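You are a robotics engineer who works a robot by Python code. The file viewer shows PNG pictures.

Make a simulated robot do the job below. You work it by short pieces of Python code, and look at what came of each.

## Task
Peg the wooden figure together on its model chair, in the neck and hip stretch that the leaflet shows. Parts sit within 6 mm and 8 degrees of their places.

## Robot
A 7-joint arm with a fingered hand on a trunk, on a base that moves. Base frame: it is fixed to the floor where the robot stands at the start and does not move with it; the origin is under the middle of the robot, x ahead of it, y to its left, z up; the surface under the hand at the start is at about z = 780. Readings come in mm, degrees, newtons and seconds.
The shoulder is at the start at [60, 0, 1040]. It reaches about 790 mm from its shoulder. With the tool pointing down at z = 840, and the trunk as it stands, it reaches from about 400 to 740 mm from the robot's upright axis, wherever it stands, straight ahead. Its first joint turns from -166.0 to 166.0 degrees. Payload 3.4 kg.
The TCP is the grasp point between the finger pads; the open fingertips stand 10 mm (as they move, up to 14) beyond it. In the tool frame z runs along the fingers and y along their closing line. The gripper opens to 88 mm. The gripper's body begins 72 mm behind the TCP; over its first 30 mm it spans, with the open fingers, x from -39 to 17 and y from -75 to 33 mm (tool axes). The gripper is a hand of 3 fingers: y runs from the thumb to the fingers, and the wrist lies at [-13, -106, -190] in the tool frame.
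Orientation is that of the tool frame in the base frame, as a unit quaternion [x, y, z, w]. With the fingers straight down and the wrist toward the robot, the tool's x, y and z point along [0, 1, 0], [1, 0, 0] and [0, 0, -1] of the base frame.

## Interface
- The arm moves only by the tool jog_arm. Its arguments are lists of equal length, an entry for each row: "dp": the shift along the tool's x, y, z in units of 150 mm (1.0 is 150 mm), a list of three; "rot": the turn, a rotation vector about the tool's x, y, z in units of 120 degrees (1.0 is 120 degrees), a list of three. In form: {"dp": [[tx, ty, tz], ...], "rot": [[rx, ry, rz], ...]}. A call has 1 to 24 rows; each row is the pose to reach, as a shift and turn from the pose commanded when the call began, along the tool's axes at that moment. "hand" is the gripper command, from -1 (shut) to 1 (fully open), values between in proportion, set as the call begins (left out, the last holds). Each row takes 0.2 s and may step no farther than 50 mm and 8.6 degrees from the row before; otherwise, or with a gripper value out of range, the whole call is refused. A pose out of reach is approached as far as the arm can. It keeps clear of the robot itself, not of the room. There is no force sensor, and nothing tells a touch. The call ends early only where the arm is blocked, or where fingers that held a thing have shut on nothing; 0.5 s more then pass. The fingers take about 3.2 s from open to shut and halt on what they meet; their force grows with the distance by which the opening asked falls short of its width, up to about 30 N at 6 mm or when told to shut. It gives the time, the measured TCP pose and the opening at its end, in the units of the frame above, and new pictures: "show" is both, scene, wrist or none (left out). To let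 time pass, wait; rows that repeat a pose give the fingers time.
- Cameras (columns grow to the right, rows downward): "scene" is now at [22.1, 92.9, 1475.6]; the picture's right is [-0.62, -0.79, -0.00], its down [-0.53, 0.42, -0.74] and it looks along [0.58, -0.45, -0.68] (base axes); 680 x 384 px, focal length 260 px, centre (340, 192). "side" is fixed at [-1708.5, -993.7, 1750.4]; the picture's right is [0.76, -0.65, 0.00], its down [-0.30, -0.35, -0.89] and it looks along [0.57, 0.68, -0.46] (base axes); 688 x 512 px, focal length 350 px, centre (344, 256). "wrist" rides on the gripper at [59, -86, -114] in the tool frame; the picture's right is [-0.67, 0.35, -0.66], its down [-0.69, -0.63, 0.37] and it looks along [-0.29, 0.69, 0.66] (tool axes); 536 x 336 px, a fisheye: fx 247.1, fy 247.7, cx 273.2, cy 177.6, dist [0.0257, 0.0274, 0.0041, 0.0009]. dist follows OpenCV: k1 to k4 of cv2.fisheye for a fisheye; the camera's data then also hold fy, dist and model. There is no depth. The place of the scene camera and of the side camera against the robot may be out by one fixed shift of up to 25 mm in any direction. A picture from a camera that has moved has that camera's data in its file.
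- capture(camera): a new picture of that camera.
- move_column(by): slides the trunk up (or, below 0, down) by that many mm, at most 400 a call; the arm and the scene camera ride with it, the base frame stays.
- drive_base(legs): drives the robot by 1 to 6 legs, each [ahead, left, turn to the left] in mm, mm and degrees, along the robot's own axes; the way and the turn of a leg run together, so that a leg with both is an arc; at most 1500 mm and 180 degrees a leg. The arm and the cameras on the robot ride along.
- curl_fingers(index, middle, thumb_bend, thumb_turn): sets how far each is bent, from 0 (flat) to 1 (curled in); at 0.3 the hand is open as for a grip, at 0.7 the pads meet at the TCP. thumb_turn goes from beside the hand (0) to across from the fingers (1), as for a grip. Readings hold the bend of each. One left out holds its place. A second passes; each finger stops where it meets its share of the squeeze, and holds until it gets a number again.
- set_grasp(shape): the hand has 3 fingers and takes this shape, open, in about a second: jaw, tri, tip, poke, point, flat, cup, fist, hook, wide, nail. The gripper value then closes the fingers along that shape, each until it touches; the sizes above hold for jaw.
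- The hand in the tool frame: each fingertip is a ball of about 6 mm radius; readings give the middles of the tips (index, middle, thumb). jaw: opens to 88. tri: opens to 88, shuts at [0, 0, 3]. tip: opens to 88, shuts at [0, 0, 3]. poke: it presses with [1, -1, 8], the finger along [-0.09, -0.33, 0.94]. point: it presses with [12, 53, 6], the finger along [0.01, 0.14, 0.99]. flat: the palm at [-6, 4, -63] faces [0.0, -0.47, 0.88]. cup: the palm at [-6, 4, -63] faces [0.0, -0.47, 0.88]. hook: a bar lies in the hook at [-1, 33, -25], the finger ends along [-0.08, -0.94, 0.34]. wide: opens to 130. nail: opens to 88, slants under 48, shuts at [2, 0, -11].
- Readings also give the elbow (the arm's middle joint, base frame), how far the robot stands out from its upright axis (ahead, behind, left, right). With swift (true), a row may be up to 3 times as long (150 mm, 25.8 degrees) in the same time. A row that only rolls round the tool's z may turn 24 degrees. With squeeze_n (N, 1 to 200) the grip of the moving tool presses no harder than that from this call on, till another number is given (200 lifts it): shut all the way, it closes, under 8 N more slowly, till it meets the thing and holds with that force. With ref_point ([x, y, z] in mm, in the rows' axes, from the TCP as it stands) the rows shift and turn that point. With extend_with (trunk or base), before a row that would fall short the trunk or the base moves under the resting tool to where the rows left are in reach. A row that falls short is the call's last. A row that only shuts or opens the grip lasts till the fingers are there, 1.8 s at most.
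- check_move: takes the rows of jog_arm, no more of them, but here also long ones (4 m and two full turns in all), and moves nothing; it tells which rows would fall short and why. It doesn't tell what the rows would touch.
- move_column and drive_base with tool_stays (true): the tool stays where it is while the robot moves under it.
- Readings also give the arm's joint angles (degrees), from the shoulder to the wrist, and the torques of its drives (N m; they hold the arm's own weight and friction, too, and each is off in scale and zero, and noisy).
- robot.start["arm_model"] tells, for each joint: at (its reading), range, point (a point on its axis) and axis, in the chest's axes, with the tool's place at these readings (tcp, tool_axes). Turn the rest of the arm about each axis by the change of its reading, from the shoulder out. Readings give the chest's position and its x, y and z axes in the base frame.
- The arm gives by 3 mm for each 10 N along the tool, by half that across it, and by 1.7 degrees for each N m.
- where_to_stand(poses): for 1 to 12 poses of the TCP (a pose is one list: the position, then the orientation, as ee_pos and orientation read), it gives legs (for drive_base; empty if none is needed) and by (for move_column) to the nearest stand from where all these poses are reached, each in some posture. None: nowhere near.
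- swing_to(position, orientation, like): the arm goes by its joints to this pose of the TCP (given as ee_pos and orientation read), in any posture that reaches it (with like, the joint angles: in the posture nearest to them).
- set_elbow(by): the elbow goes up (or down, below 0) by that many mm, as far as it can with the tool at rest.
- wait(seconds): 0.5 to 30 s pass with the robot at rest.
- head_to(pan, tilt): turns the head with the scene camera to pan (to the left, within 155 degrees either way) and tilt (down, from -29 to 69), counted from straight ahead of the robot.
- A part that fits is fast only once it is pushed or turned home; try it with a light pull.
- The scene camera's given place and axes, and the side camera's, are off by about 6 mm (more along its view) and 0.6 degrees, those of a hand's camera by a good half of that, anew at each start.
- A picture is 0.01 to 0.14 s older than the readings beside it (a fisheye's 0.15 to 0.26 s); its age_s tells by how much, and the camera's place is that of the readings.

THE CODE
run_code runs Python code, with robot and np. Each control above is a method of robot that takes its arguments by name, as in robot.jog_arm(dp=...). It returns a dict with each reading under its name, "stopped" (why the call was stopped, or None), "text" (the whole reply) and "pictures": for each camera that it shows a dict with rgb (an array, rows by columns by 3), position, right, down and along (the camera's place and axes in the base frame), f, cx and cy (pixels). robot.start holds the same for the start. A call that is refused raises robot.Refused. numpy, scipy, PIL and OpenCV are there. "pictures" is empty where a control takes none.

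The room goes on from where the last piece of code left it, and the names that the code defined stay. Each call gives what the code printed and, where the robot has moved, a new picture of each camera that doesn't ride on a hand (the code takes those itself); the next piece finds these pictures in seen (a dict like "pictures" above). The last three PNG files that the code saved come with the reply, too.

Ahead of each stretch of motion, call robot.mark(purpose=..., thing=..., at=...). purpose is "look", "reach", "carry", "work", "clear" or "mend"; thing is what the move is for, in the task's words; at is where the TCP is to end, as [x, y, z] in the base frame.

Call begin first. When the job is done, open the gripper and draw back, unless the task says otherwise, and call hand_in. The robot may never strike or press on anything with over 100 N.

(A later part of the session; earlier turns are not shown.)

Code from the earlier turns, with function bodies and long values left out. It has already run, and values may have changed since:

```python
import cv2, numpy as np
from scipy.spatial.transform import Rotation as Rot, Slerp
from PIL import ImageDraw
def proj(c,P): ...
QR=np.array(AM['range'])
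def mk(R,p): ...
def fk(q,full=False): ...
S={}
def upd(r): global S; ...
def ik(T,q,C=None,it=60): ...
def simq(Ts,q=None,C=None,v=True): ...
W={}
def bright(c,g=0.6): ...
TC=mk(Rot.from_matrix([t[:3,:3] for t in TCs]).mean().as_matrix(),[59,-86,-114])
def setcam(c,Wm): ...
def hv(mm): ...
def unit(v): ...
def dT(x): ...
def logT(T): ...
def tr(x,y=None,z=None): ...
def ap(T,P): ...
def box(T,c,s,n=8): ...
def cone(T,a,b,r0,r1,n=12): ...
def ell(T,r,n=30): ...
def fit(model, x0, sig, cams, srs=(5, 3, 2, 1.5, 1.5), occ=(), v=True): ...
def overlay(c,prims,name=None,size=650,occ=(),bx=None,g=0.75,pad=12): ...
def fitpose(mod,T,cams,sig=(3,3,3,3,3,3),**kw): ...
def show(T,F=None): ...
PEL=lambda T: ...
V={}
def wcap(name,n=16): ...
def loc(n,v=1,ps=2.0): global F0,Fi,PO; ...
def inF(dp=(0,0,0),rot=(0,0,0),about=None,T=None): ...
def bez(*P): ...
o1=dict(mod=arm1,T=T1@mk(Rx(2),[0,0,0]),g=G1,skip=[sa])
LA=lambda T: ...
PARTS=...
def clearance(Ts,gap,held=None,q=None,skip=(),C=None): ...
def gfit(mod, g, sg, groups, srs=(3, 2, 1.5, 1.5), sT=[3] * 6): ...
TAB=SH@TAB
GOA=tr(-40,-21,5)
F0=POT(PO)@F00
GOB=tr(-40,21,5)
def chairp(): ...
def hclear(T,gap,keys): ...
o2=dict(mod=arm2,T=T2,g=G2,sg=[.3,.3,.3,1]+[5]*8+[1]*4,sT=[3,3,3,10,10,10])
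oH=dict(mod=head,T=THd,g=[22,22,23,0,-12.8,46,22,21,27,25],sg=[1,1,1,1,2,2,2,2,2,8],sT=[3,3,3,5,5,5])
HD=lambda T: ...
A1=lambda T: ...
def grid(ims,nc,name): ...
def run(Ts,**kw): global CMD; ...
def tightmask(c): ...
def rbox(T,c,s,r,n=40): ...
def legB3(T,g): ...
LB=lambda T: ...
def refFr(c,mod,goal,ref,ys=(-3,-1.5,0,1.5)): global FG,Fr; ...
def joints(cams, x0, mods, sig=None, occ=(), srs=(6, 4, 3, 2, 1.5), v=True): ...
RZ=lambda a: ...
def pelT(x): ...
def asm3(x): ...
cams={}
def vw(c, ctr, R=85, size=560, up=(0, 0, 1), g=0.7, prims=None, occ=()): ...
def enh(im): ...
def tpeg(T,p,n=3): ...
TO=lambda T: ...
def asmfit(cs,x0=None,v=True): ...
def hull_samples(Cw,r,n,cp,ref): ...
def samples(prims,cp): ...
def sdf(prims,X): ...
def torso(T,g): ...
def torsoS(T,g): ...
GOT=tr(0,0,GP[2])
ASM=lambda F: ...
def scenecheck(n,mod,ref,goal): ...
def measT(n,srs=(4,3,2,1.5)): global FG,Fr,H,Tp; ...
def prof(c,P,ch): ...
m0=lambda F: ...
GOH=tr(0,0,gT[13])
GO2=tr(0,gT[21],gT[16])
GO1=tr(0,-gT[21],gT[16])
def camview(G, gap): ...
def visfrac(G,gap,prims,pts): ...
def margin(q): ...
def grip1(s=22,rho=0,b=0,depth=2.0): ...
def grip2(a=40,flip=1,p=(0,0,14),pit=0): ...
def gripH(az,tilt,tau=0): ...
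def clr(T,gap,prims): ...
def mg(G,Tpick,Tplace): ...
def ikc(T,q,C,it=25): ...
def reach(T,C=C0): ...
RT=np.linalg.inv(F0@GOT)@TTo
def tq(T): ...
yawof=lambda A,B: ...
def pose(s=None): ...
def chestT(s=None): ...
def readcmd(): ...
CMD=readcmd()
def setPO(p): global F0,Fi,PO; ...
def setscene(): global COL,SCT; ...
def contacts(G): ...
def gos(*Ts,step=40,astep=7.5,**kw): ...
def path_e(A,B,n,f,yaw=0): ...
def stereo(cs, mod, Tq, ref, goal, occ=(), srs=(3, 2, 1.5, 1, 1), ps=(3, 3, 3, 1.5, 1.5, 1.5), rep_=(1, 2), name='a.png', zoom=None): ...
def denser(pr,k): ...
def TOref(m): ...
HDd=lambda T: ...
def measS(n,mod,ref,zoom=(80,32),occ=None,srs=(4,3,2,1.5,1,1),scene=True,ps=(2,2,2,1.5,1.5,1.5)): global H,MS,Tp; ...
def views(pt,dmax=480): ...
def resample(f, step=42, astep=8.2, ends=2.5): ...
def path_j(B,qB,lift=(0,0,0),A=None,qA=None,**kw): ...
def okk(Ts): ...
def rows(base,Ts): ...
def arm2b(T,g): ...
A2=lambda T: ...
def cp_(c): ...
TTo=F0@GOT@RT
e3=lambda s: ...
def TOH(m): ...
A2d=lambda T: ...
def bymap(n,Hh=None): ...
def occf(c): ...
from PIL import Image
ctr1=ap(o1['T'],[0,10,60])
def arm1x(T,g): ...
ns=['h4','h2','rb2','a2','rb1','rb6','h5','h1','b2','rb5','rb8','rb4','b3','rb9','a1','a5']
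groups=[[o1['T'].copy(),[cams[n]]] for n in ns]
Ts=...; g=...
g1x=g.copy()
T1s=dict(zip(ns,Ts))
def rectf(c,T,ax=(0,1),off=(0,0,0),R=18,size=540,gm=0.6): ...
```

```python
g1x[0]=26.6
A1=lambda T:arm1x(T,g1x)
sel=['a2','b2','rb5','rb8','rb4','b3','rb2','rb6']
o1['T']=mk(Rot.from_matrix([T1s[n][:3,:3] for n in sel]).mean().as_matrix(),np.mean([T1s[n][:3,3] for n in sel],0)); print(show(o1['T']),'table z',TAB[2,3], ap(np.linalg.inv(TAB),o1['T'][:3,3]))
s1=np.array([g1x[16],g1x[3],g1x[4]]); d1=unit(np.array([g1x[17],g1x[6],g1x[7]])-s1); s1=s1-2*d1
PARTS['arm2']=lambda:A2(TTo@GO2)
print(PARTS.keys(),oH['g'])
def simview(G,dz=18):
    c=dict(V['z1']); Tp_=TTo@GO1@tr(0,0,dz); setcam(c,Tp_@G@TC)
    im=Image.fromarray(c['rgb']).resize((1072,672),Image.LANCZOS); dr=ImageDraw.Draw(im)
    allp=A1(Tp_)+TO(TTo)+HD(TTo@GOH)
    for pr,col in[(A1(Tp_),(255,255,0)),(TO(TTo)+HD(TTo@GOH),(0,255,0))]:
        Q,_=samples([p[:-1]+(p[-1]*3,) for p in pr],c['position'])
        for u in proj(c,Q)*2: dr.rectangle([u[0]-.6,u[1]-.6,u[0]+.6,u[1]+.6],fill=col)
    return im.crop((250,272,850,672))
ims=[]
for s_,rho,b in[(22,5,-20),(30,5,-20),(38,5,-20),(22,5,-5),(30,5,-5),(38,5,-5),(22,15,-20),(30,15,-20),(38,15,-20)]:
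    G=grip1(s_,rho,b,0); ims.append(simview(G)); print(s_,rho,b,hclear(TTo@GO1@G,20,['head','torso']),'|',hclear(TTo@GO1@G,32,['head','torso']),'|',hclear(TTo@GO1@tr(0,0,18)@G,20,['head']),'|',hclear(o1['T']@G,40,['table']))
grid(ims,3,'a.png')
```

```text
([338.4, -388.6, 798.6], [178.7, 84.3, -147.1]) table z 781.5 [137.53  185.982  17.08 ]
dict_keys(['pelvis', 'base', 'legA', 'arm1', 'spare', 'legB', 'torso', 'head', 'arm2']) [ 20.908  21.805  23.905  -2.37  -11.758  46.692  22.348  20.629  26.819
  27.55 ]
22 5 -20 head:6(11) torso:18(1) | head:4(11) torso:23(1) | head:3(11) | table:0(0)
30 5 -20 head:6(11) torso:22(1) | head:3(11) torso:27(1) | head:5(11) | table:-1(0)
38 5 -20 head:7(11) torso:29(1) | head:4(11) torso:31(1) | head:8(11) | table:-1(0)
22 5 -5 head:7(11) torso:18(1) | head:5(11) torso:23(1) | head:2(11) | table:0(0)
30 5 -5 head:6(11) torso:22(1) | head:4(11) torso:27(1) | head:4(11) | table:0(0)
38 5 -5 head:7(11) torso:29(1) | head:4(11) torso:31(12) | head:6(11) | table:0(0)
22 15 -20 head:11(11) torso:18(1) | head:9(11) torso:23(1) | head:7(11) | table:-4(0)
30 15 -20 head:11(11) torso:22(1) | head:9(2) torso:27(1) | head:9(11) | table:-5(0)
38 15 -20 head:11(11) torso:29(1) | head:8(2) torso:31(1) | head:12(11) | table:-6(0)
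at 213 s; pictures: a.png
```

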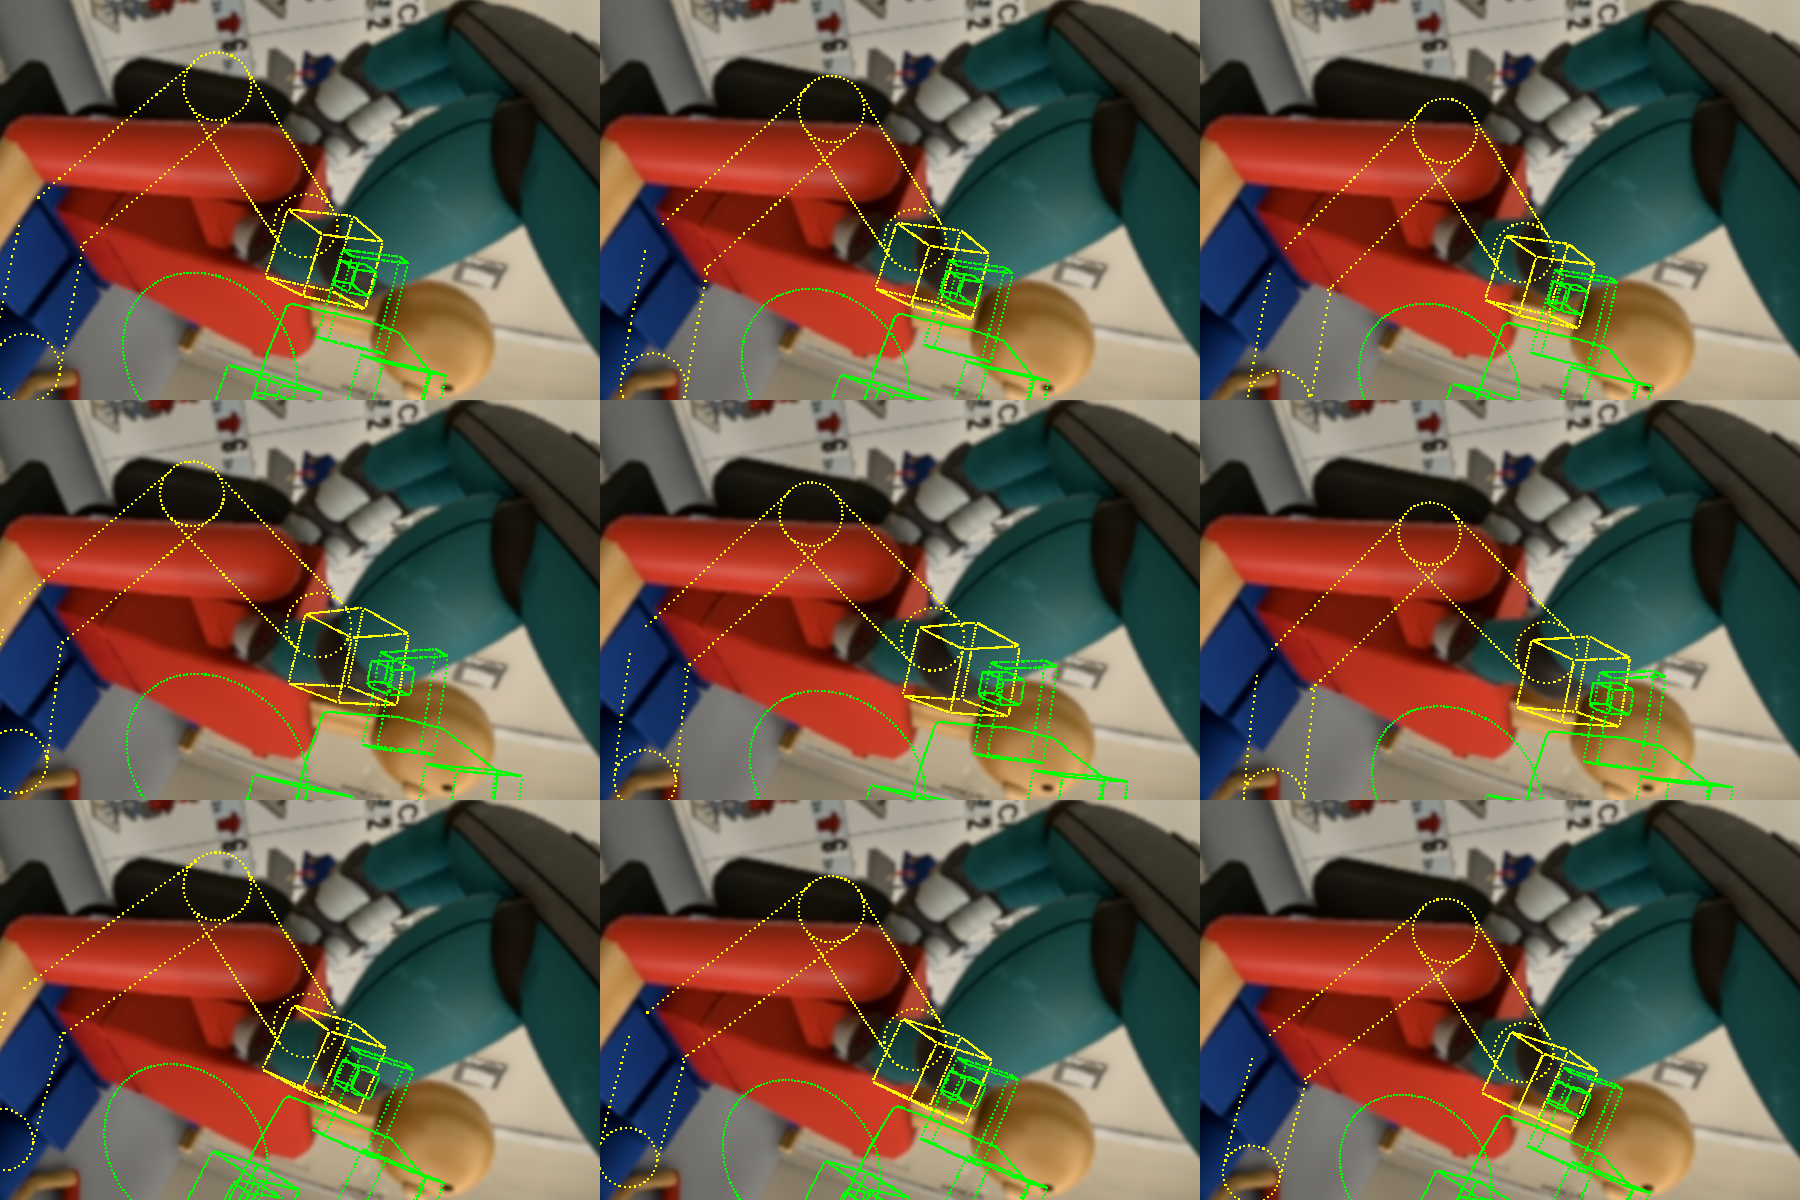

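```python
print(S['fingertips'],S['robot x, y, heading'],S['stands out'],S['chest position'])
for n,c in V.items():
    if 'S' in c and 'fingertips' in c['S']: print(n,c['S']['finger_gap'],c['S']['shape'],c['S']['fingertips']) if n in('h1','h2','h3','h4','h5','rb1','rb2','b2','a2','a5') else None
Cn=chestT()
for b in(-5,-12):
  G=grip1(28,4,b,0)
  for dx,dy,dz in[(0,0,0),(-60,0,0),(-120,0,0),(-160,0,0),(-120,80,0),(-120,-80,0),(-120,0,-70)]:
    C=tr(dx,dy,dz)@Cn; o=[]
    for T in(o1['T']@G,TTo@GO1@G,TTo@GO1@G@tr(0,0,-60)):
        q=reach(T,C); o.append('none' if q is None else '%d %s'%(margin(q),np.round(q).astype(int)))
    print(b,dx,dy,dz,o)
```

```text
[[4.9, 16.3, 3.3], [-8.5, 15.9, 3.7], [1.4, -18.4, 2.1]] [114.1, -141.7, -0.2] [534.0, 253.0, 303.0, 255.0] [113.5, -138.1, 1110.5]
a2 56.2 jaw [[5.7, 34.9, 2.5], [-9.3, 35.5, 3.2], [0.0, -34.6, 2.6]]
a5 18.5 jaw [[1.9, 15.7, 3.7], [-8.5, 14.2, 2.6], [3.4, -18.2, 1.7]]
b2 26.8 jaw [[4.7, 18.2, 3.1], [-8.8, 18.9, 2.7], [0.1, -18.3, 1.4]]
rb1 24.4 jaw [[5.1, 16.5, 3.0], [-9.6, 17.6, 2.8], [0.3, -17.4, 1.9]]
rb2 10.3 jaw [[3.9, 5.9, 1.8], [-9.3, 10.2, 2.2], [0.9, -3.6, 0.1]]
h1 63.3 jaw [[4.8, 38.0, 2.4], [-8.9, 37.9, 3.6], [-0.1, -37.2, 3.1]]
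h2 63.3 jaw [[4.8, 38.0, 2.4], [-8.9, 37.9, 3.6], [-0.1, -37.2, 3.1]]
h3 63.3 jaw [[4.8, 38.0, 2.4], [-8.9, 37.9, 3.6], [-0.1, -37.2, 3.1]]
h4 34.4 jaw [[4.6, 23.2, 3.4], [-8.6, 21.9, 2.9], [0.3, -25.3, 3.1]]
h5 34.0 jaw [[5.0, 22.9, 4.9], [-9.8, 22.4, 3.1], [-0.1, -26.1, 2.2]]
-5 0 0 0 ['8 [ -89  -61 -130  138   51  -68  -53]', '6 [-112  101  -91  140   47   33  152]', 'none']
-5 -60 0 0 ['19 [ -99  -65 -128  127   59  -69  -57]', '18 [-98 100 -92 128  46  31 152]', '9 [-112  101  -92  137   42   36  155]']
-5 -120 0 0 ['17 [-109  -67 -128  114 -114   69  119]', '13 [-149  -49 -117  114   59 -102   51]', '16 [-98 102 -94 125  46  35 153]']
-5 -160 0 0 ['16 [-117  -68 -130  104 -109   67  115]', '12 [-151  -55 -117  104   53 -101   45]', '11 [-153  -44 -119  116   64 -102   55]']
-5 -120 80 0 ['15 [-104  -68 -130  104 -114   61  107]', '24 [-135  -43 -118  119   54  -91   52]', '14 [-134  -32 -116  132   63  -90   60]']
-5 -120 -80 0 ['18 [-121  -65 -129  119 -109   73  130]', '0 [-164  -55 -118  104   61 -110   50]', '11 [-101  107  -99  114   41   50  161]']
-5 -120 0 -70 ['26 [-104  -56 -120  119 -103   69  112]', '18 [-146  -35 -113  112   69  -95   45]', '23 [ -96   94 -105  123   41   37  145]']
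-12 0 0 0 ['12 [ -93  -64 -129  135   57  -75  -59]', '6 [-136  -20 -104  141   84  -88   61]', 'none']
-12 -60 0 0 ['17 [-105  -65 -129  123 -115   73  118]', '18 [-142  -34 -111  128   73  -94   54]', '8 [-140  -18 -104  138   87  -88   59]']
-12 -120 0 0 ['16 [-116  -67 -131  109   72  -72  -67]', '17 [-146  -44 -115  114   65  -95   46]', '21 [-98  91 -96 126  42  33 145]']
-12 -160 0 0 ['13 [-121  -70 -130   99   75  -73  -71]', '15 [-149  -52 -115  104   59  -96   39]', '16 [-147  -41 -113  117   69  -97   47]']
-12 -120 80 0 ['14 [-108  -70 -130  100 -111   67  101]', '27 [-131  -41 -113  120   59  -86   44]', '14 [-125  -27 -108  132   69  -82   51]']
-12 -120 -80 0 ['16 [-124  -67 -129  114 -104   78  124]', '3 [-160  -53 -113  105   65 -107   44]', '18 [-102   97  -98  115   38   48  154]']
-12 -120 0 -70 ['24 [-110  -57 -122  114   81  -74  -73]', '22 [-142  -33 -109  112   74  -90   37]', '24 [-135  -16 -103  123   88  -84   41]']
at 213 s; pictures: none, as the robot has not moved
```

```python
print(QR.T)
def plan1(G,sh):
    R1=CMD@tr(0,0,-55); R1s=tr(*sh)@R1
    Gp=o1['T']@G; Pre=tr(0,0,60)@Gp
    p0,p3=R1s[:3,3],Pre[:3,3]
    P1=path_e(R1s,Pre,22,bez([p0,p0+[-20,-100,130],p3+[40,100,330],p3]),yawof(R1s,Pre))
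    Pl=TTo@GO1@tr(0,0,32)@G; p0,p3=Gp[:3,3],Pl[:3,3]
    P2=path_e(Gp,Pl,24,bez([p0,p0+[0,0,250],p3+F0[:3,:3]@[-60,-120,30],p3]),0)
    return R1,R1s,P1,Gp,P2,Pl
try:
    print(bez([np.zeros(3),np.ones(3)])(0.5))
except Exception as e: print('bez',e)
```

```text
[[-164.  -84. -147.    2. -164. -115. -172.]
 [ 164.  118.  147.  147.  164.  115.  172.]]
[[0. 0. 0.]
 [1. 1. 1.]]
at 213 s; pictures: none, as the robot has not moved
```

```python
def plan1(G,sh):
    R1=CMD@tr(0,0,-55); R1s=tr(*sh)@R1
    Gp=o1['T']@G; Pre=tr(0,0,60)@Gp
    p0,p3=R1s[:3,3],Pre[:3,3]
    P1=path_e(R1s,Pre,22,bez(p0,p0+[20,-100,130],p3+[60,80,330],p3),yawof(R1s,Pre))
    Pl=TTo@GO1@tr(0,0,32)@G; p0,p3=Gp[:3,3],Pl[:3,3]
    P2=path_e(Gp,Pl,24,bez(p0,p0+[0,0,250],p3+F0[:3,:3]@[-40,-120,20],p3),0)
    return R1,R1s,P1,Gp,P2,Pl
for b in(-5,-10):
  G=grip1(28,4,b,0)
  for sh in[(-120,0,0),(-120,0,-70),(-140,70,0),(-140,70,-70),(-100,100,-70)]:
    R1,R1s,P1,Gp,P2,Pl=plan1(G,sh); C=tr(*sh)@Cn
    q=simq([R1],v=False); o=[]; mm=99; we=0
    for nm,P in(('pre',P1),('pick',[Gp]),('pl',P2),('home',[TTo@GO1@G]),('ret',[TTo@GO1@G@tr(0,0,-50)])):
        for T in P: q,e=ik(T,q,C); mm=min(mm,margin(q)); we=max(we,e)
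        if nm in('pick','home','ret'): o.append('%s %s m%d'%(nm,np.round(q).astype(int).tolist(),mm))
    print(b,sh,o,round(we,4))
    Sh=tr(*(-np.array(sh))); okk([R1]+[Sh@T for T in P1+[Gp]+P2+[TTo@GO1@G,TTo@GO1@G@tr(0,0,-50)]])
print(yawof(R1,Gp),show(Gp),show(Pl),np.degrees(Rot.from_matrix(Gp[:3,:3].T@Pl[:3,:3]).magnitude()))
```

```text
-5 (-120, 0, 0) ['pick [-6, 52, -30, 114, -57, 13, 112] m28', 'home [-85, 87, -88, 114, 21, 26, 172] m0', 'ret [-96, 88, -89, 123, 21, 27, 172] m0'] 0.0001
50 every row is in reach
-5 (-120, 0, -70) ['pick [-2, 36, -26, 119, -53, 22, 99] m27', 'home [94, -75, 86, 112, 7, 28, 172] m0', 'ret [83, -76, 83, 122, 7, 29, 172] m0'] 0.0001
50 every row is in reach
-5 (-140, 70, 0) ['pick [6, 56, -28, 101, -41, 13, 88] m30', 'home [-74, 82, -86, 114, 16, 14, 172] m0', 'ret [-84, 82, -87, 125, 16, 14, 172] m0'] 0.0001
50 every row is in reach
-5 (-140, 70, -70) ['pick [8, 43, -27, 106, -38, 20, 78] m29', 'home [105, -70, 89, 112, 3, 17, 172] m0', 'ret [94, -71, 84, 123, 2, 17, 172] m0'] 0.0001
50 every row is in reach
-5 (-100, 100, -70) ['pick [10, 42, -31, 110, -37, 13, 72] m30', 'home [101, -68, 86, 123, 0, 9, 172] m0', 'ret [89, -68, 81, 134, -1, 10, 172] m0'] 0.0001
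50 every row is in reach
-10 (-120, 0, 0) ['pick [-3, 52, -25, 111, -53, 20, 105] m29', 'home [95, -78, 94, 114, 12, 24, 172] m0', 'ret [84, -78, 91, 124, 12, 26, 172] m0'] 0.0005
50 every row is in reach
-10 (-120, 0, -70) ['pick [-1, 37, -24, 115, -50, 28, 94] m28', 'home [94, -67, 88, 112, -1, 28, 172] m0', 'ret [82, -67, 82, 121, -2, 30, 172] m0'] 0.0001
50 every row is in reach
-10 (-140, 70, 0) ['pick [7, 57, -26, 98, -43, 20, 86] m29', 'home [-73, 74, -84, 114, 7, 13, 172] m0', 'ret [-84, 73, -87, 125, 6, 13, 172] m0'] 0.0001
50 every row is in reach
-10 (-140, 70, -70) ['pick [8, 44, -25, 102, -40, 26, 77] m29', 'home [105, -62, 90, 112, -6, 18, 172] m0', 'ret [93, -62, 84, 122, -7, 18, 172] m0'] 0.0001
50 every row is in reach
-10 (-100, 100, -70) ['pick [10, 43, -30, 107, -40, 19, 74] m29', 'home [101, -60, 86, 123, -9, 11, 172] m0', 'ret [88, -60, 78, 133, -10, 12, 171] m0'] 0.0001
50 every row is in reach
-52.0069309206399 ([390.6, -369.0, 793.1], [-177.3, 14.4, 19.1]) ([550.1, -157.3, 1112.5], [-116.5, -72.3, -79.9]) 107.17377115305186
at 213 s; pictures: scene, side
```

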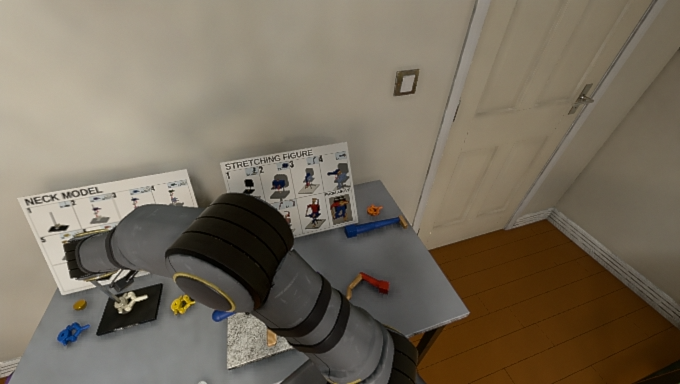

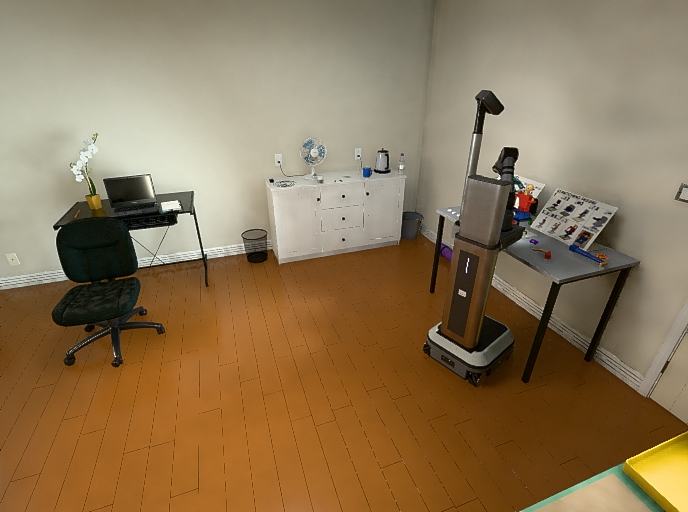

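```python
G1=grip1(28,3,-6,-1.5)
def nullscan(T,q,C,n=14,st=14):
    q,e=ik(T,q,C); out=[q]
    for sg in(1,-1):
        p=q.copy(); nprev=None
        for k in range(n):
            F,Pj,A=fk(p,True); J=np.vstack([np.cross(A,F[:3,3]-Pj).T/300,A.T]); nn=np.linalg.svd(J)[2][-1]
            nn=nn*sg*np.sign(nn[2]) if nprev is None else nn*np.sign(nn@nprev); nprev=nn
            p,e=ik(T,p+st*nn,C)
            if e>1e-3 or margin(p)<0.5: break
            out=out+[p] if sg>0 else [p]+out
    return out
for sh in[(-130,0,0),(-130,70,0),(-130,140,0)]:
    C=tr(*sh)@Cn; print(sh)
    for q in nullscan(TTo@GO1@G1,[40,40,60,115,60,-90,45],C)[::2]: print('  ',np.round(q).astype(int),round(margin(q)),np.round(ap(C,fk(q,True)[1][3])))
print(hclear(TTo@GO1@G1,20,['head','torso','legB','legA','arm2']),'|',hclear(TTo@GO1@G1,30,['head']),'|',[hclear(TTo@GO1@tr(0,0,z)@G1,19,['head']) for z in(10,18,25,32,45)],hclear(o1['T']@G1,36,['table']))
```

```text
(-130, 0, 0)
   [-74  52 -65 111 125 -38  47] 36 [ 133.   58. 1261.]
   [-65  41 -51 111 110 -48  54] 36 [ 148.   19. 1294.]
   [-51  33 -34 111  99 -57  57] 36 [ 164.  -22. 1314.]
   [-34  29 -15 111  92 -65  58] 36 [ 178.  -58. 1322.]
   [-17  28   5 111  86 -72  58] 36 [ 191.  -91. 1324.]
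   [  0  31  25 111  80 -80  57] 35 [ 204. -125. 1319.]
   [ 16  37  43 111  72 -89  55] 26 [ 219. -164. 1305.]
   [ 28  47  60 111  62 -99  50] 16 [ 236. -208. 1276.]
   [  36   61   73  111   49 -110   43] 5 [ 252. -248. 1228.]
(-130, 70, 0)
   [-67  50 -67 116 110 -30  58] 31 [ 154.  112. 1267.]
   [-58  38 -53 116  96 -41  63] 31 [ 163.   66. 1302.]
   [-43  30 -36 116  88 -51  63] 31 [ 171.   22. 1322.]
   [-26  26 -16 116  82 -59  62] 31 [ 178.  -15. 1330.]
   [ -8  25   3 116  77 -65  61] 31 [ 185.  -47. 1332.]
   [ 10  27  23 116  73 -72  59] 31 [ 191.  -80. 1328.]
   [ 26  32  42 116  67 -80  56] 31 [ 199. -120. 1317.]
   [ 40  43  59 116  58 -90  51] 25 [ 208. -167. 1291.]
   [  48   57   72  116   46 -101   43] 14 [ 217. -214. 1245.]
   [  52   73   82  116   32 -109   31] 6 [ 223. -247. 1183.]
(-130, 140, 0)
   [-59  53 -70 118  90 -20  75] 29 [ 183.  169. 1258.]
   [-49  39 -56 118  81 -34  73] 29 [ 183.  118. 1301.]
   [-35  30 -39 118  76 -44  70] 29 [ 182.   71. 1323.]
   [-17  25 -19 118  71 -52  67] 29 [ 182.   33. 1332.]
   [  1  24   1 118  68 -58  64] 29 [ 182.    0. 1334.]
   [ 19  26  21 118  64 -64  61] 29 [ 182.  -33. 1332.]
   [ 36  30  40 118  59 -71  57] 29 [ 182.  -71. 1322.]
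   [ 50  40  57 118  53 -80  51] 29 [ 182. -119. 1299.]
   [ 60  54  71 118  43 -90  42] 25 [ 182. -170. 1255.]
   [ 64  71  81 118  30 -99  30] 16 [ 182. -207. 1192.]
   [  66   87   89  118   16 -105   16] 10 [ 182. -222. 1122.]
   [  65  104   97  118    0 -107    1] 8 [ 182. -214. 1052.]
head:6(11) torso:21(1) legB:88(14) legA:110(14) arm2:78(20) | head:4(11) | ['head:4(11)', 'head:4(11)', 'head:4(11)', 'head:5(11)', 'head:10(11)'] table:2(0)
at 213 s; pictures: none, as the robot has not moved
```

```python
Tv=pose()
for d in(0,10,20,30,45,60): print(d,hclear(Tv@tr(0,0,-d),38,['arm2','torso','head','chair']))
for dx in(-40,-80,-130): print(dx,hclear(tr(dx,-dx*0.3,0)@Tv@tr(0,0,-60),38,['arm2','torso','head','legB']))
A_=inF((0,0,1.8)); okk([A_,A_@tr(0,0,-60)])
```

```text
0 arm2:2(2) torso:8(2) head:38(1) chair:20(0)
10 arm2:2(2) torso:12(2) head:44(1) chair:26(0)
20 arm2:4(2) torso:15(2) head:50(1) chair:34(0)
30 arm2:10(2) torso:17(2) head:55(1) chair:43(0)
45 arm2:21(2) torso:28(2) head:63(1) chair:56(0)
60 arm2:34(2) torso:41(2) head:73(1) chair:71(0)
-40 arm2:30(0) torso:41(1) head:67(1) legB:136(2)
-80 arm2:52(0) torso:48(3) head:77(1) legB:126(2)
-130 arm2:92(3) torso:90(6) head:101(4) legB:123(0)
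2 every row is in reach
at 213 s; pictures: scene, side
```

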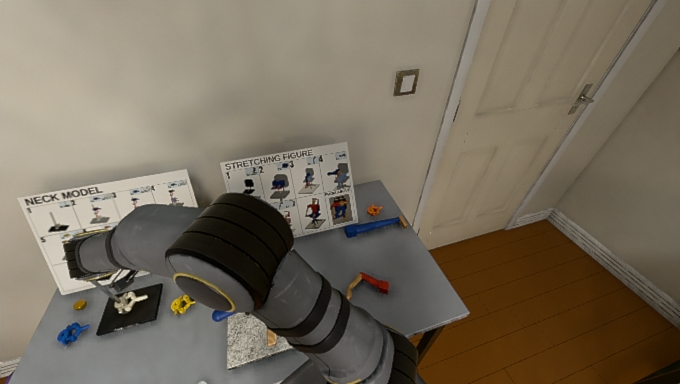

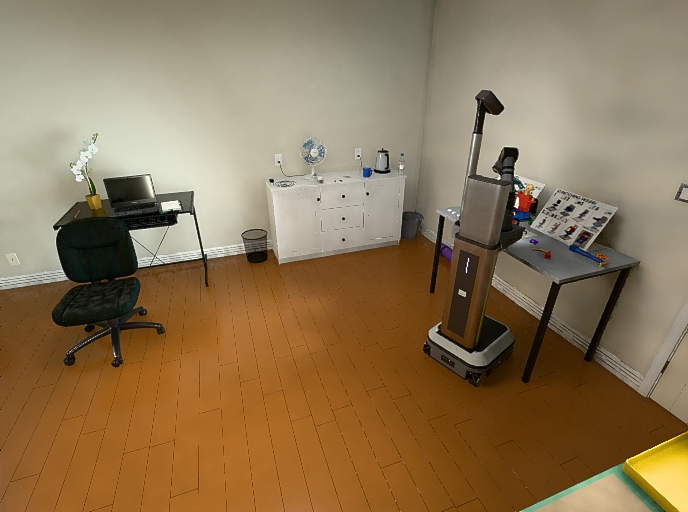

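```python
A_=inF((0,0,1.6)); B_=A_@tr(0,0,-62)
robot.mark(purpose='clear',thing='the arm that rests on the knee',at=B_[:3,3].round(1).tolist())
run([A_]*5,hand=hv(43))
print(S['finger_gap'],S['fingertips'])
assert S['finger_gap']>36
run([A_@tr(0,0,-d) for d in(4,12,24,38,51,59,62)])
c=wcap('z2'); Image.fromarray(c['rgb']).resize((1072,672),Image.LANCZOS).save('w.png')
```

```text
t 214.6 pos [598.3, -38.4, 1041.1] gap 42.7 err(world) [ 0.4 -0.9 -0. ] roterr(world) [ 0.1   0.14 -0.18] q [-33.5, 27.7, 0.8, 93.3, -55.8, 75.0, 63.6] stopped None
42.7 [[5.1, 27.9, 2.3], [-9.0, 26.9, 3.4], [-0.1, -29.2, 3.0]]
t 216.6 pos [612.2, 1.9, 1089.6] gap 42.7 err(world) [1.3 1.4 1.2] roterr(world) [ 0.1   0.14 -0.18] q [-35.6, 31.3, 2.0, 78.7, -53.7, 84.0, 56.2] stopped None
at 217 s; pictures: scene, side, w.png
```

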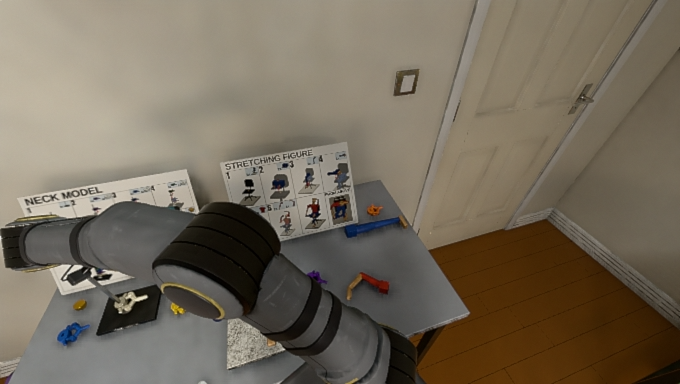

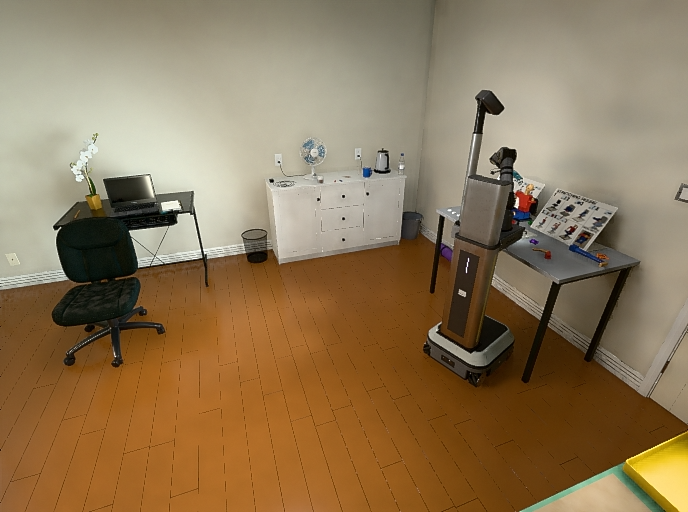

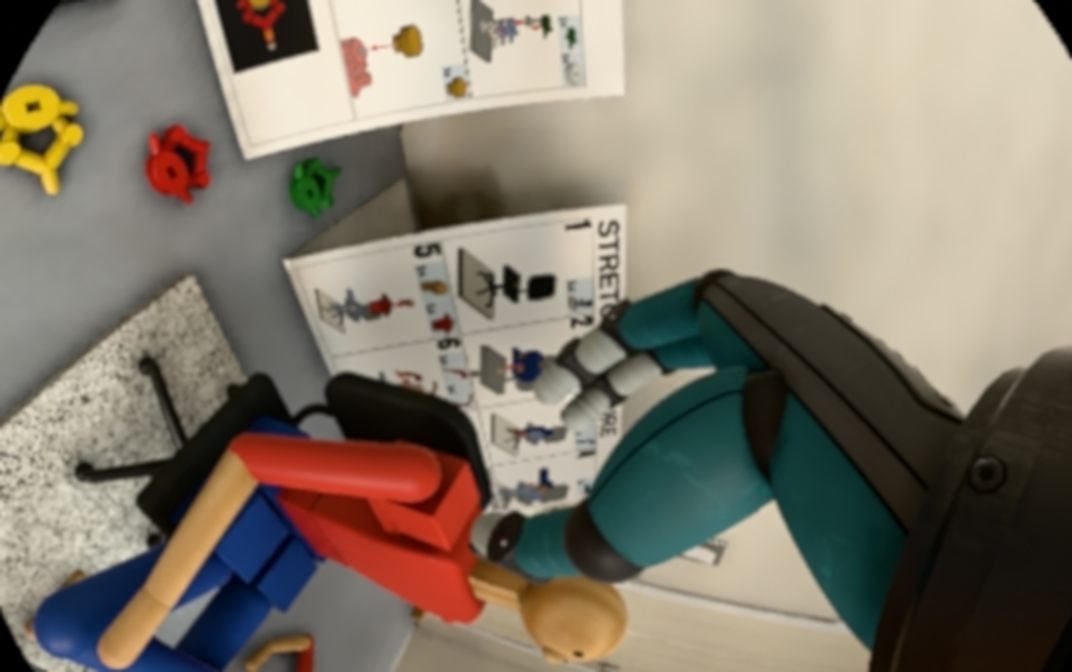

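```python
tightmask(c); loc('z2',ps=1e-3)
def figmodel(x,a1=False):
    Fq=F0@dT(x[:6]); Tt=Fq@GOT@dT(x[18:24]); 
    p=PEL(Fq)[:3]+LA(Fq@GOA@dT(x[6:12]))+LB(Fq@GOB@dT(x[12:18]))+TO(Tt)+HD(Tt@GOH@dT(x[24:30]))[::2]+A2(Tt@GO2@dT(x[30:36]))
    return p+(A1(Tt@GO1@dT(x[36:42])) if a1 else [])
print([p[0] for p in PEL(F0)],logT(RT))
XF=np.r_[0.5,0,-0.6,0,0,-.5, 0,0,0,0,0,-2, 0,0,0.5,0,-2,1, logT(RT), 0,0,-.7,0,0,0, [0]*12]
SGF=[1,1,1,.3,.3,1, .2,.2,.5,1,1,1, .2,.2,1,2,2,2, .5,.5,1,1,1,2, .3,.3,.7,1,1,2, .3,.3,1.5,2,2,2, .3,.3,1.5,2,2,2]
x=fit(lambda x,c:figmodel(x),XF,SGF,[c],srs=(4,3,2,1.5,1),occ=chairp()[:2],v=False); print(np.round(x.reshape(-1,6),1))
overlay(c,figmodel(x),'a.png',size=1300,bx=(0,150,330,336))
vw(c,ap(TTo@GO2,[0,0,0]),R=50,size=700).save('b.png')
```

```text
loc z2 {'plate': (144, 0.08), 'L1': (205, 0.11), 'L2': (75, 0.14)} plate [ 2.   -0.35  0.06] sd [0.37 0.41 0.14] [0. 0. 0.] vis-read [-1.6 -1.9 -1.6]
['box', 'box', 'box', 'box', 'box'] [-0.155  0.25   0.762  0.378  0.351 -0.428]
[[ 0.3  1.9  0.6 -0.1 -0.1  0.8]
 [-0.1 -0.   0.   0.6 -1.3 -1.9]
 [ 0.1 -0.1  1.7  2.2 -2.8 -1.7]
 [-0.2  1.1  1.5  0.2 -0.4 -0.8]
 [ 0.1  0.  -1.5  0.8  0.7 -2.1]
 [-0.6  0.1  1.  -2.   0.3 -1.2]
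 [ 0.   0.   0.   0.   0.   0. ]]
at 217 s; pictures: a.png, b.png
```

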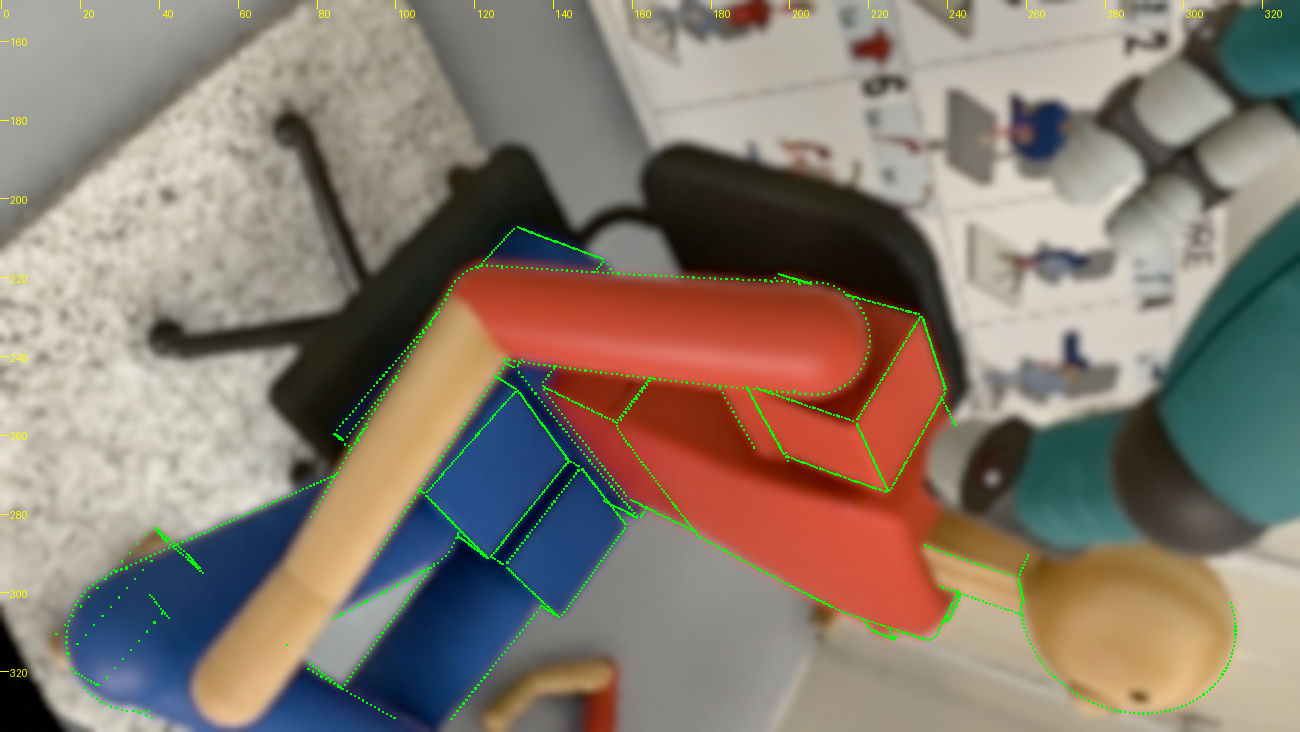

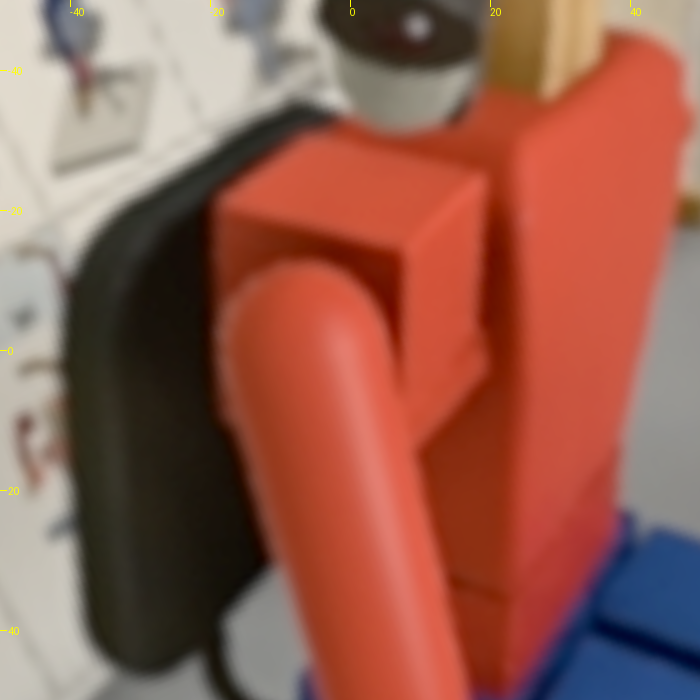

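```python
Gp=o1['T']@G1
robot.mark(purpose='reach',thing='the raised arm of the figure',at=Gp[:3,3].round(1).tolist())
r=upd(robot.drive_base(legs=[[-130,20,0]])); CMD=readcmd(); setscene(); print(r['stopped'],S['robot x, y, heading'],S['ee_pos'])
Pre=Gp@tr(0,0,-45); p0,p3=CMD[:3,3],Pre[:3,3]
P1=path_e(CMD,Pre,21,bez(p0,p0+[10,-130,40],p3-Pre[:3,2]*300+[20,30,0],p3),yawof(CMD,Pre))
okk(P1+[Gp]); clearance(P1,43)
print(max(np.linalg.norm(a[:3,3]-b[:3,3]) for a,b in zip([CMD]+P1,P1)),max(np.degrees(Rot.from_matrix(a[:3,:3].T@b[:3,:3]).magnitude()) for a,b in zip([CMD]+P1,P1)))
```

```text
orth err 0.0002
None [-10.9, -122.3, -0.1] [482.2, 18.2, 1088.3]
22 every row is in reach
0 [ 482    9 1091] [-35  30   2  80 -53  84  57]  hand4-head 74 | arm13-torso 212
1 [ 483   -5 1095] [-33  28   1  81 -52  83  57]  hand4-head 62 | arm13-torso 204
2 [ 484  -21 1099] [-31  27   0  82 -51  82  58]  hand4-head 48 | arm13-torso 195
3 [ 484  -41 1102] [-29  25   0  84 -50  81  58]  hand6-head 35 | arm13-torso 186
4 [ 484  -62 1105] [-27  23  -1  86 -49  80  58]  hand6-head 23 | arm13-torso 175
5 [ 484  -86 1107] [-25  21  -3  87 -48  78  58]  hand5-head 13 | arm13-torso 164
6 [ 482 -112 1108] [-22  19  -4  89 -47  76  58]  hand5-head 13 | arm13-head 151
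7 [ 480 -139 1106] [-20  18  -5  91 -46  74  58]  hand7-head 24 | arm13-head 134
8 [ 478 -167 1102] [-17  17  -7  94 -45  71  58]  hand9-head 39 | arm13-head 118
9 [ 474 -194 1094] [-15  16  -9  96 -45  68  59]  hand14-head 55 | arm13-head 104
10 [ 469 -221 1083] [-12  15 -10  98 -44  65  60]  hand19-head 47 | arm13-head 93
11 [ 464 -247 1069] [ -9  16 -12 100 -44  61  61]  hand19-head 40 | arm13-head 85
12 [ 458 -271 1050] [ -7  16 -14 102 -44  56  63]  hand21-head 41 | arm13-head 81
13 [ 451 -293 1029] [ -5  18 -15 105 -44  52  65]  hand21-head 47 | arm13-head 82
14 [ 443 -311 1004] [ -3  20 -17 107 -44  47  68]  hand21-torso 47 | arm13-head 88
15 [ 435 -327  977] [ -2  23 -18 109 -45  42  72]  hand21-torso 56 | arm13-torso 86
16 [ 427 -341  948] [  0  26 -20 110 -46  37  77]  hand21-torso 65 | arm13-torso 95
17 [ 419 -351  918] [  0  30 -22 111 -48  33  82]  hand21-torso 77 | arm13-torso 100
18 [ 412 -359  889] [  0  35 -23 112 -49  28  88]  hand0-arm1 80 | arm13-torso 104
19 [ 405 -364  862] [  0  39 -25 112 -50  24  93]  hand0-arm1 55 | arm12-torso 106
20 [ 399 -368  839] [ -1  44 -27 112 -51  20  98]  hand0-arm1 35 | arm12-torso 104
32.85699339962094 3.2190820244066156
at 218 s; pictures: scene, side
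```

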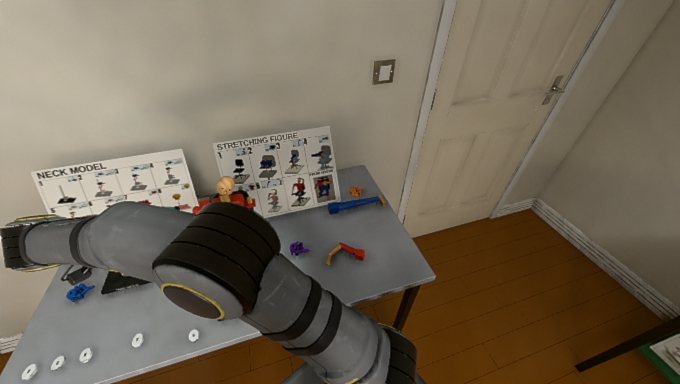

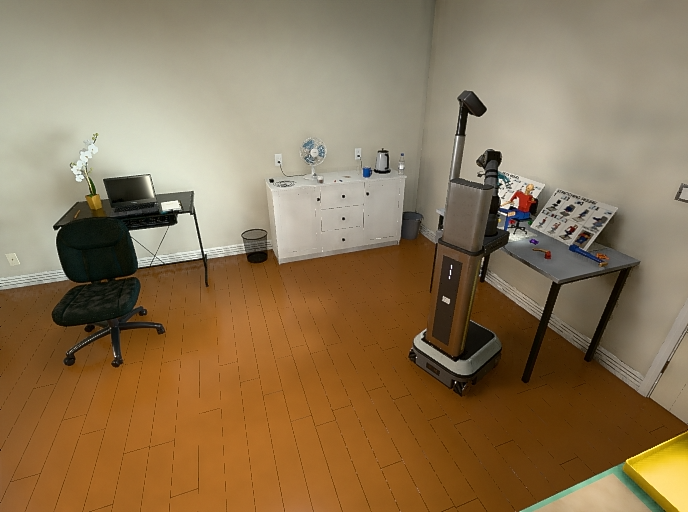

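```python
c=wcap('z3'); tightmask(c); loc('z3',ps=1e-3); Image.fromarray(c['rgb']).resize((1072,672),Image.LANCZOS).save('w.png')
print(show(CMD),show(pose()),S['chest position'])
P1=path_e(CMD,Pre,18,bez(p0,p0+[-70,-130,20],p3-Pre[:3,2]*260+[-30,20,0],p3),yawof(CMD,Pre))
okk(P1+[Gp]); clearance(P1,43)
print(max(np.linalg.norm(a[:3,3]-b[:3,3]) for a,b in zip([CMD]+P1,P1)))
```

```text
loc z3 {'plate': (235, 0.09), 'L1': (162, 0.09), 'L2': (25, 0.11)} plate [ 2.   -0.35  0.06] sd [0.48 0.43 0.15] [0. 0. 0.] vis-read [ 1.2  0.9 -0.1]
([481.7, 19.6, 1088.2], [179.4, 40.3, 69.9]) ([482.2, 18.2, 1088.3], [179.5, 40.3, 69.9]) [-12.9, -118.9, 1110.4]
19 every row is in reach
0 [ 475    7 1090] [-35  28   2  83 -53  83  58]  hand4-head 75 | arm13-torso 217
1 [ 468  -10 1092] [-33  25   1  86 -51  82  60]  hand6-head 65 | arm13-torso 214
2 [ 459  -31 1094] [-32  22   0  91 -50  81  61]  hand6-head 54 | arm13-torso 210
3 [ 451  -56 1094] [-30  18  -1  95 -49  79  63]  hand6-head 48 | arm13-head 198
4 [ 444  -84 1094] [-28  14  -2  99 -49  77  63]  hand5-head 45 | arm13-head 181
5 [ 436 -114 1092] [-25  11  -4 104 -48  74  64]  hand7-head 52 | arm13-head 163
6 [ 430 -147 1087] [-22   8  -6 107 -48  71  64]  hand9-head 61 | arm13-head 145
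7 [ 425 -180 1079] [-19   7  -9 110 -48  67  65]  hand7-torso 71 | arm13-head 130
8 [ 420 -212 1067] [-16   6 -12 113 -48  62  65]  hand19-head 84 | arm13-head 117
9 [ 417 -243 1051] [-13   7 -14 114 -48  58  66]  hand19-head 77 | arm13-head 109
10 [ 414 -272 1031] [-10   9 -17 116 -48  52  68]  hand21-head 76 | arm13-head 106
11 [ 411 -297 1008] [ -7  13 -19 116 -49  47  70]  hand19-torso 78 | arm13-head 108
12 [ 409 -319  981] [ -5  17 -21 116 -49  41  74]  hand21-torso 68 | arm13-torso 97
13 [ 406 -336  951] [ -3  22 -22 116 -49  36  78]  hand21-torso 68 | arm13-torso 98
14 [ 404 -349  921] [ -1  28 -23 115 -50  31  83]  hand21-torso 80 | arm13-torso 104
15 [ 402 -358  891] [ -1  33 -25 114 -51  27  88]  hand0-arm1 81 | arm13-torso 107
16 [ 401 -364  863] [ -1  39 -26 113 -51  23  93]  hand0-arm1 55 | arm12-torso 107
17 [ 399 -368  839] [ -1  44 -27 112 -51  20  98]  hand0-arm1 35 | arm12-torso 105
35.12532821139897
at 218 s; pictures: scene, side, w.png
```

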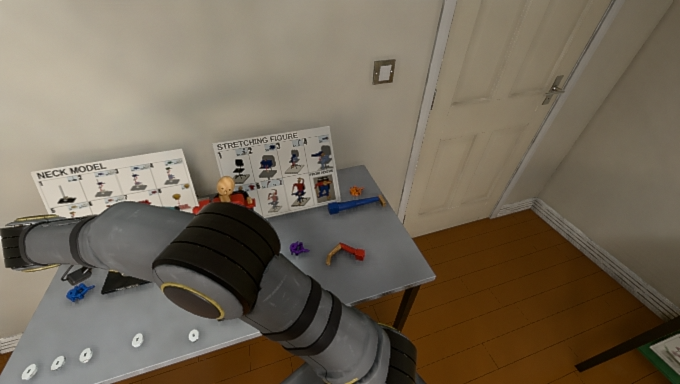

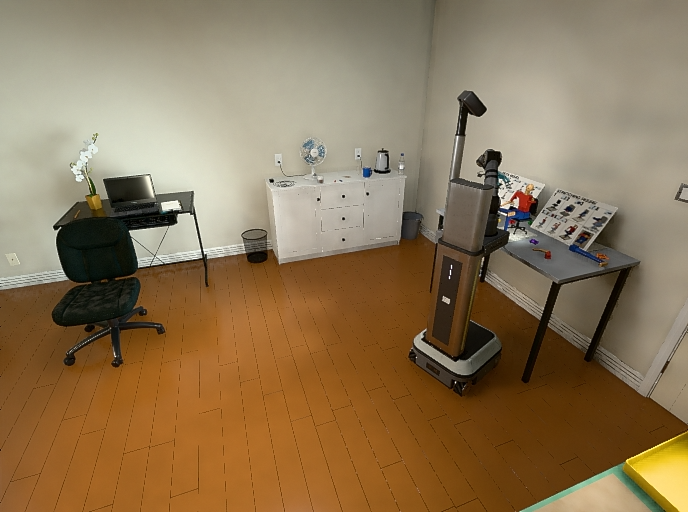

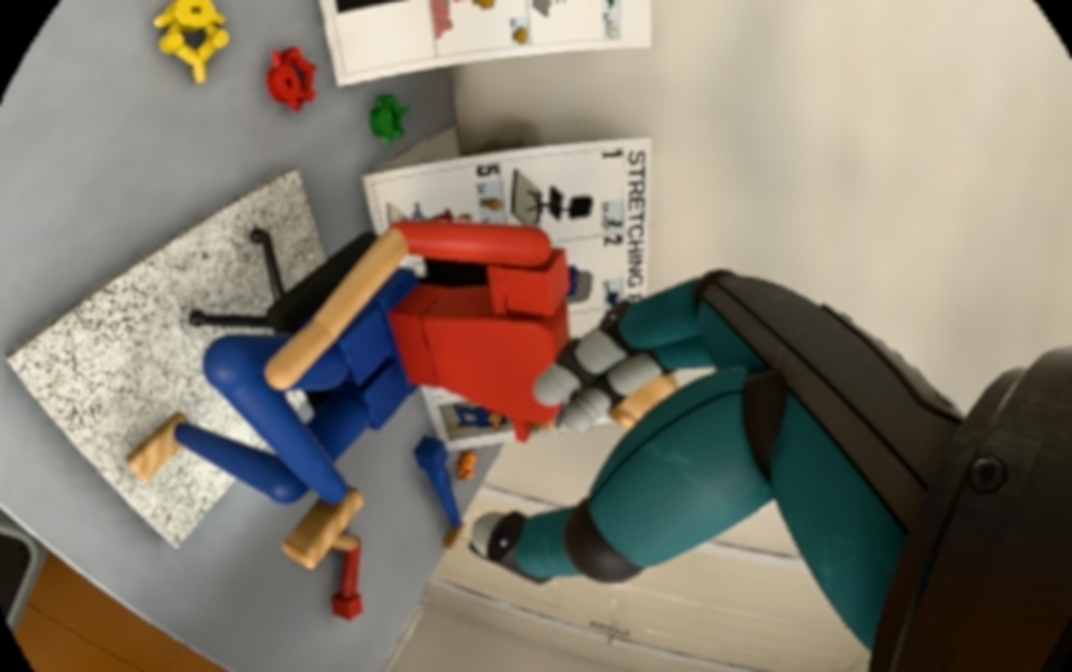

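```python
run(P1+[P1[-1]]*3)
c=wcap('y1'); tightmask(c)
try: loc('y1',ps=1e-3)
except Exception as e: W.pop('_',None); print('loc failed',e)
T_=fitpose(A1,o1['T'],[c],sig=(2,2,2,.7,.7,.7),srs=(6,4,3,2,1.5,1)); print(show(T_),show(T_,o1['T']))
Image.fromarray(c['rgb']).resize((1072,672),Image.LANCZOS).save('w.png'); overlay(c,A1(T_),'a.png',size=800)
```

```text
t 223.3 pos [399.7, -367.8, 840.2] gap 42.7 err(world) [ 0.7 -0.2  1.4] roterr(world) [0.09 0.07 0.07] q [-1.6, 43.7, -27.3, 111.8, -49.5, 20.3, 96.9] stopped None
loc y1 {} plate [ 2.   -0.35  0.06] sd [2.15 2.15 2.01] [0. 0. 0.] vis-read [-0. -0. -0.]
x [-1.24, 0.8, 1.09, -0.21, -0.48, 0.71] 
 sd [0.42, 0.09, 0.1, 0.08, 0.31, 0.33] med 0.18 n 100
([338.9, -387.3, 799.7], [170.7, 84.7, -155.0]) ([-1.2, 0.8, 1.1], [-0.2, -0.5, 0.7])
at 223 s; pictures: scene, side, w.png, a.png
```

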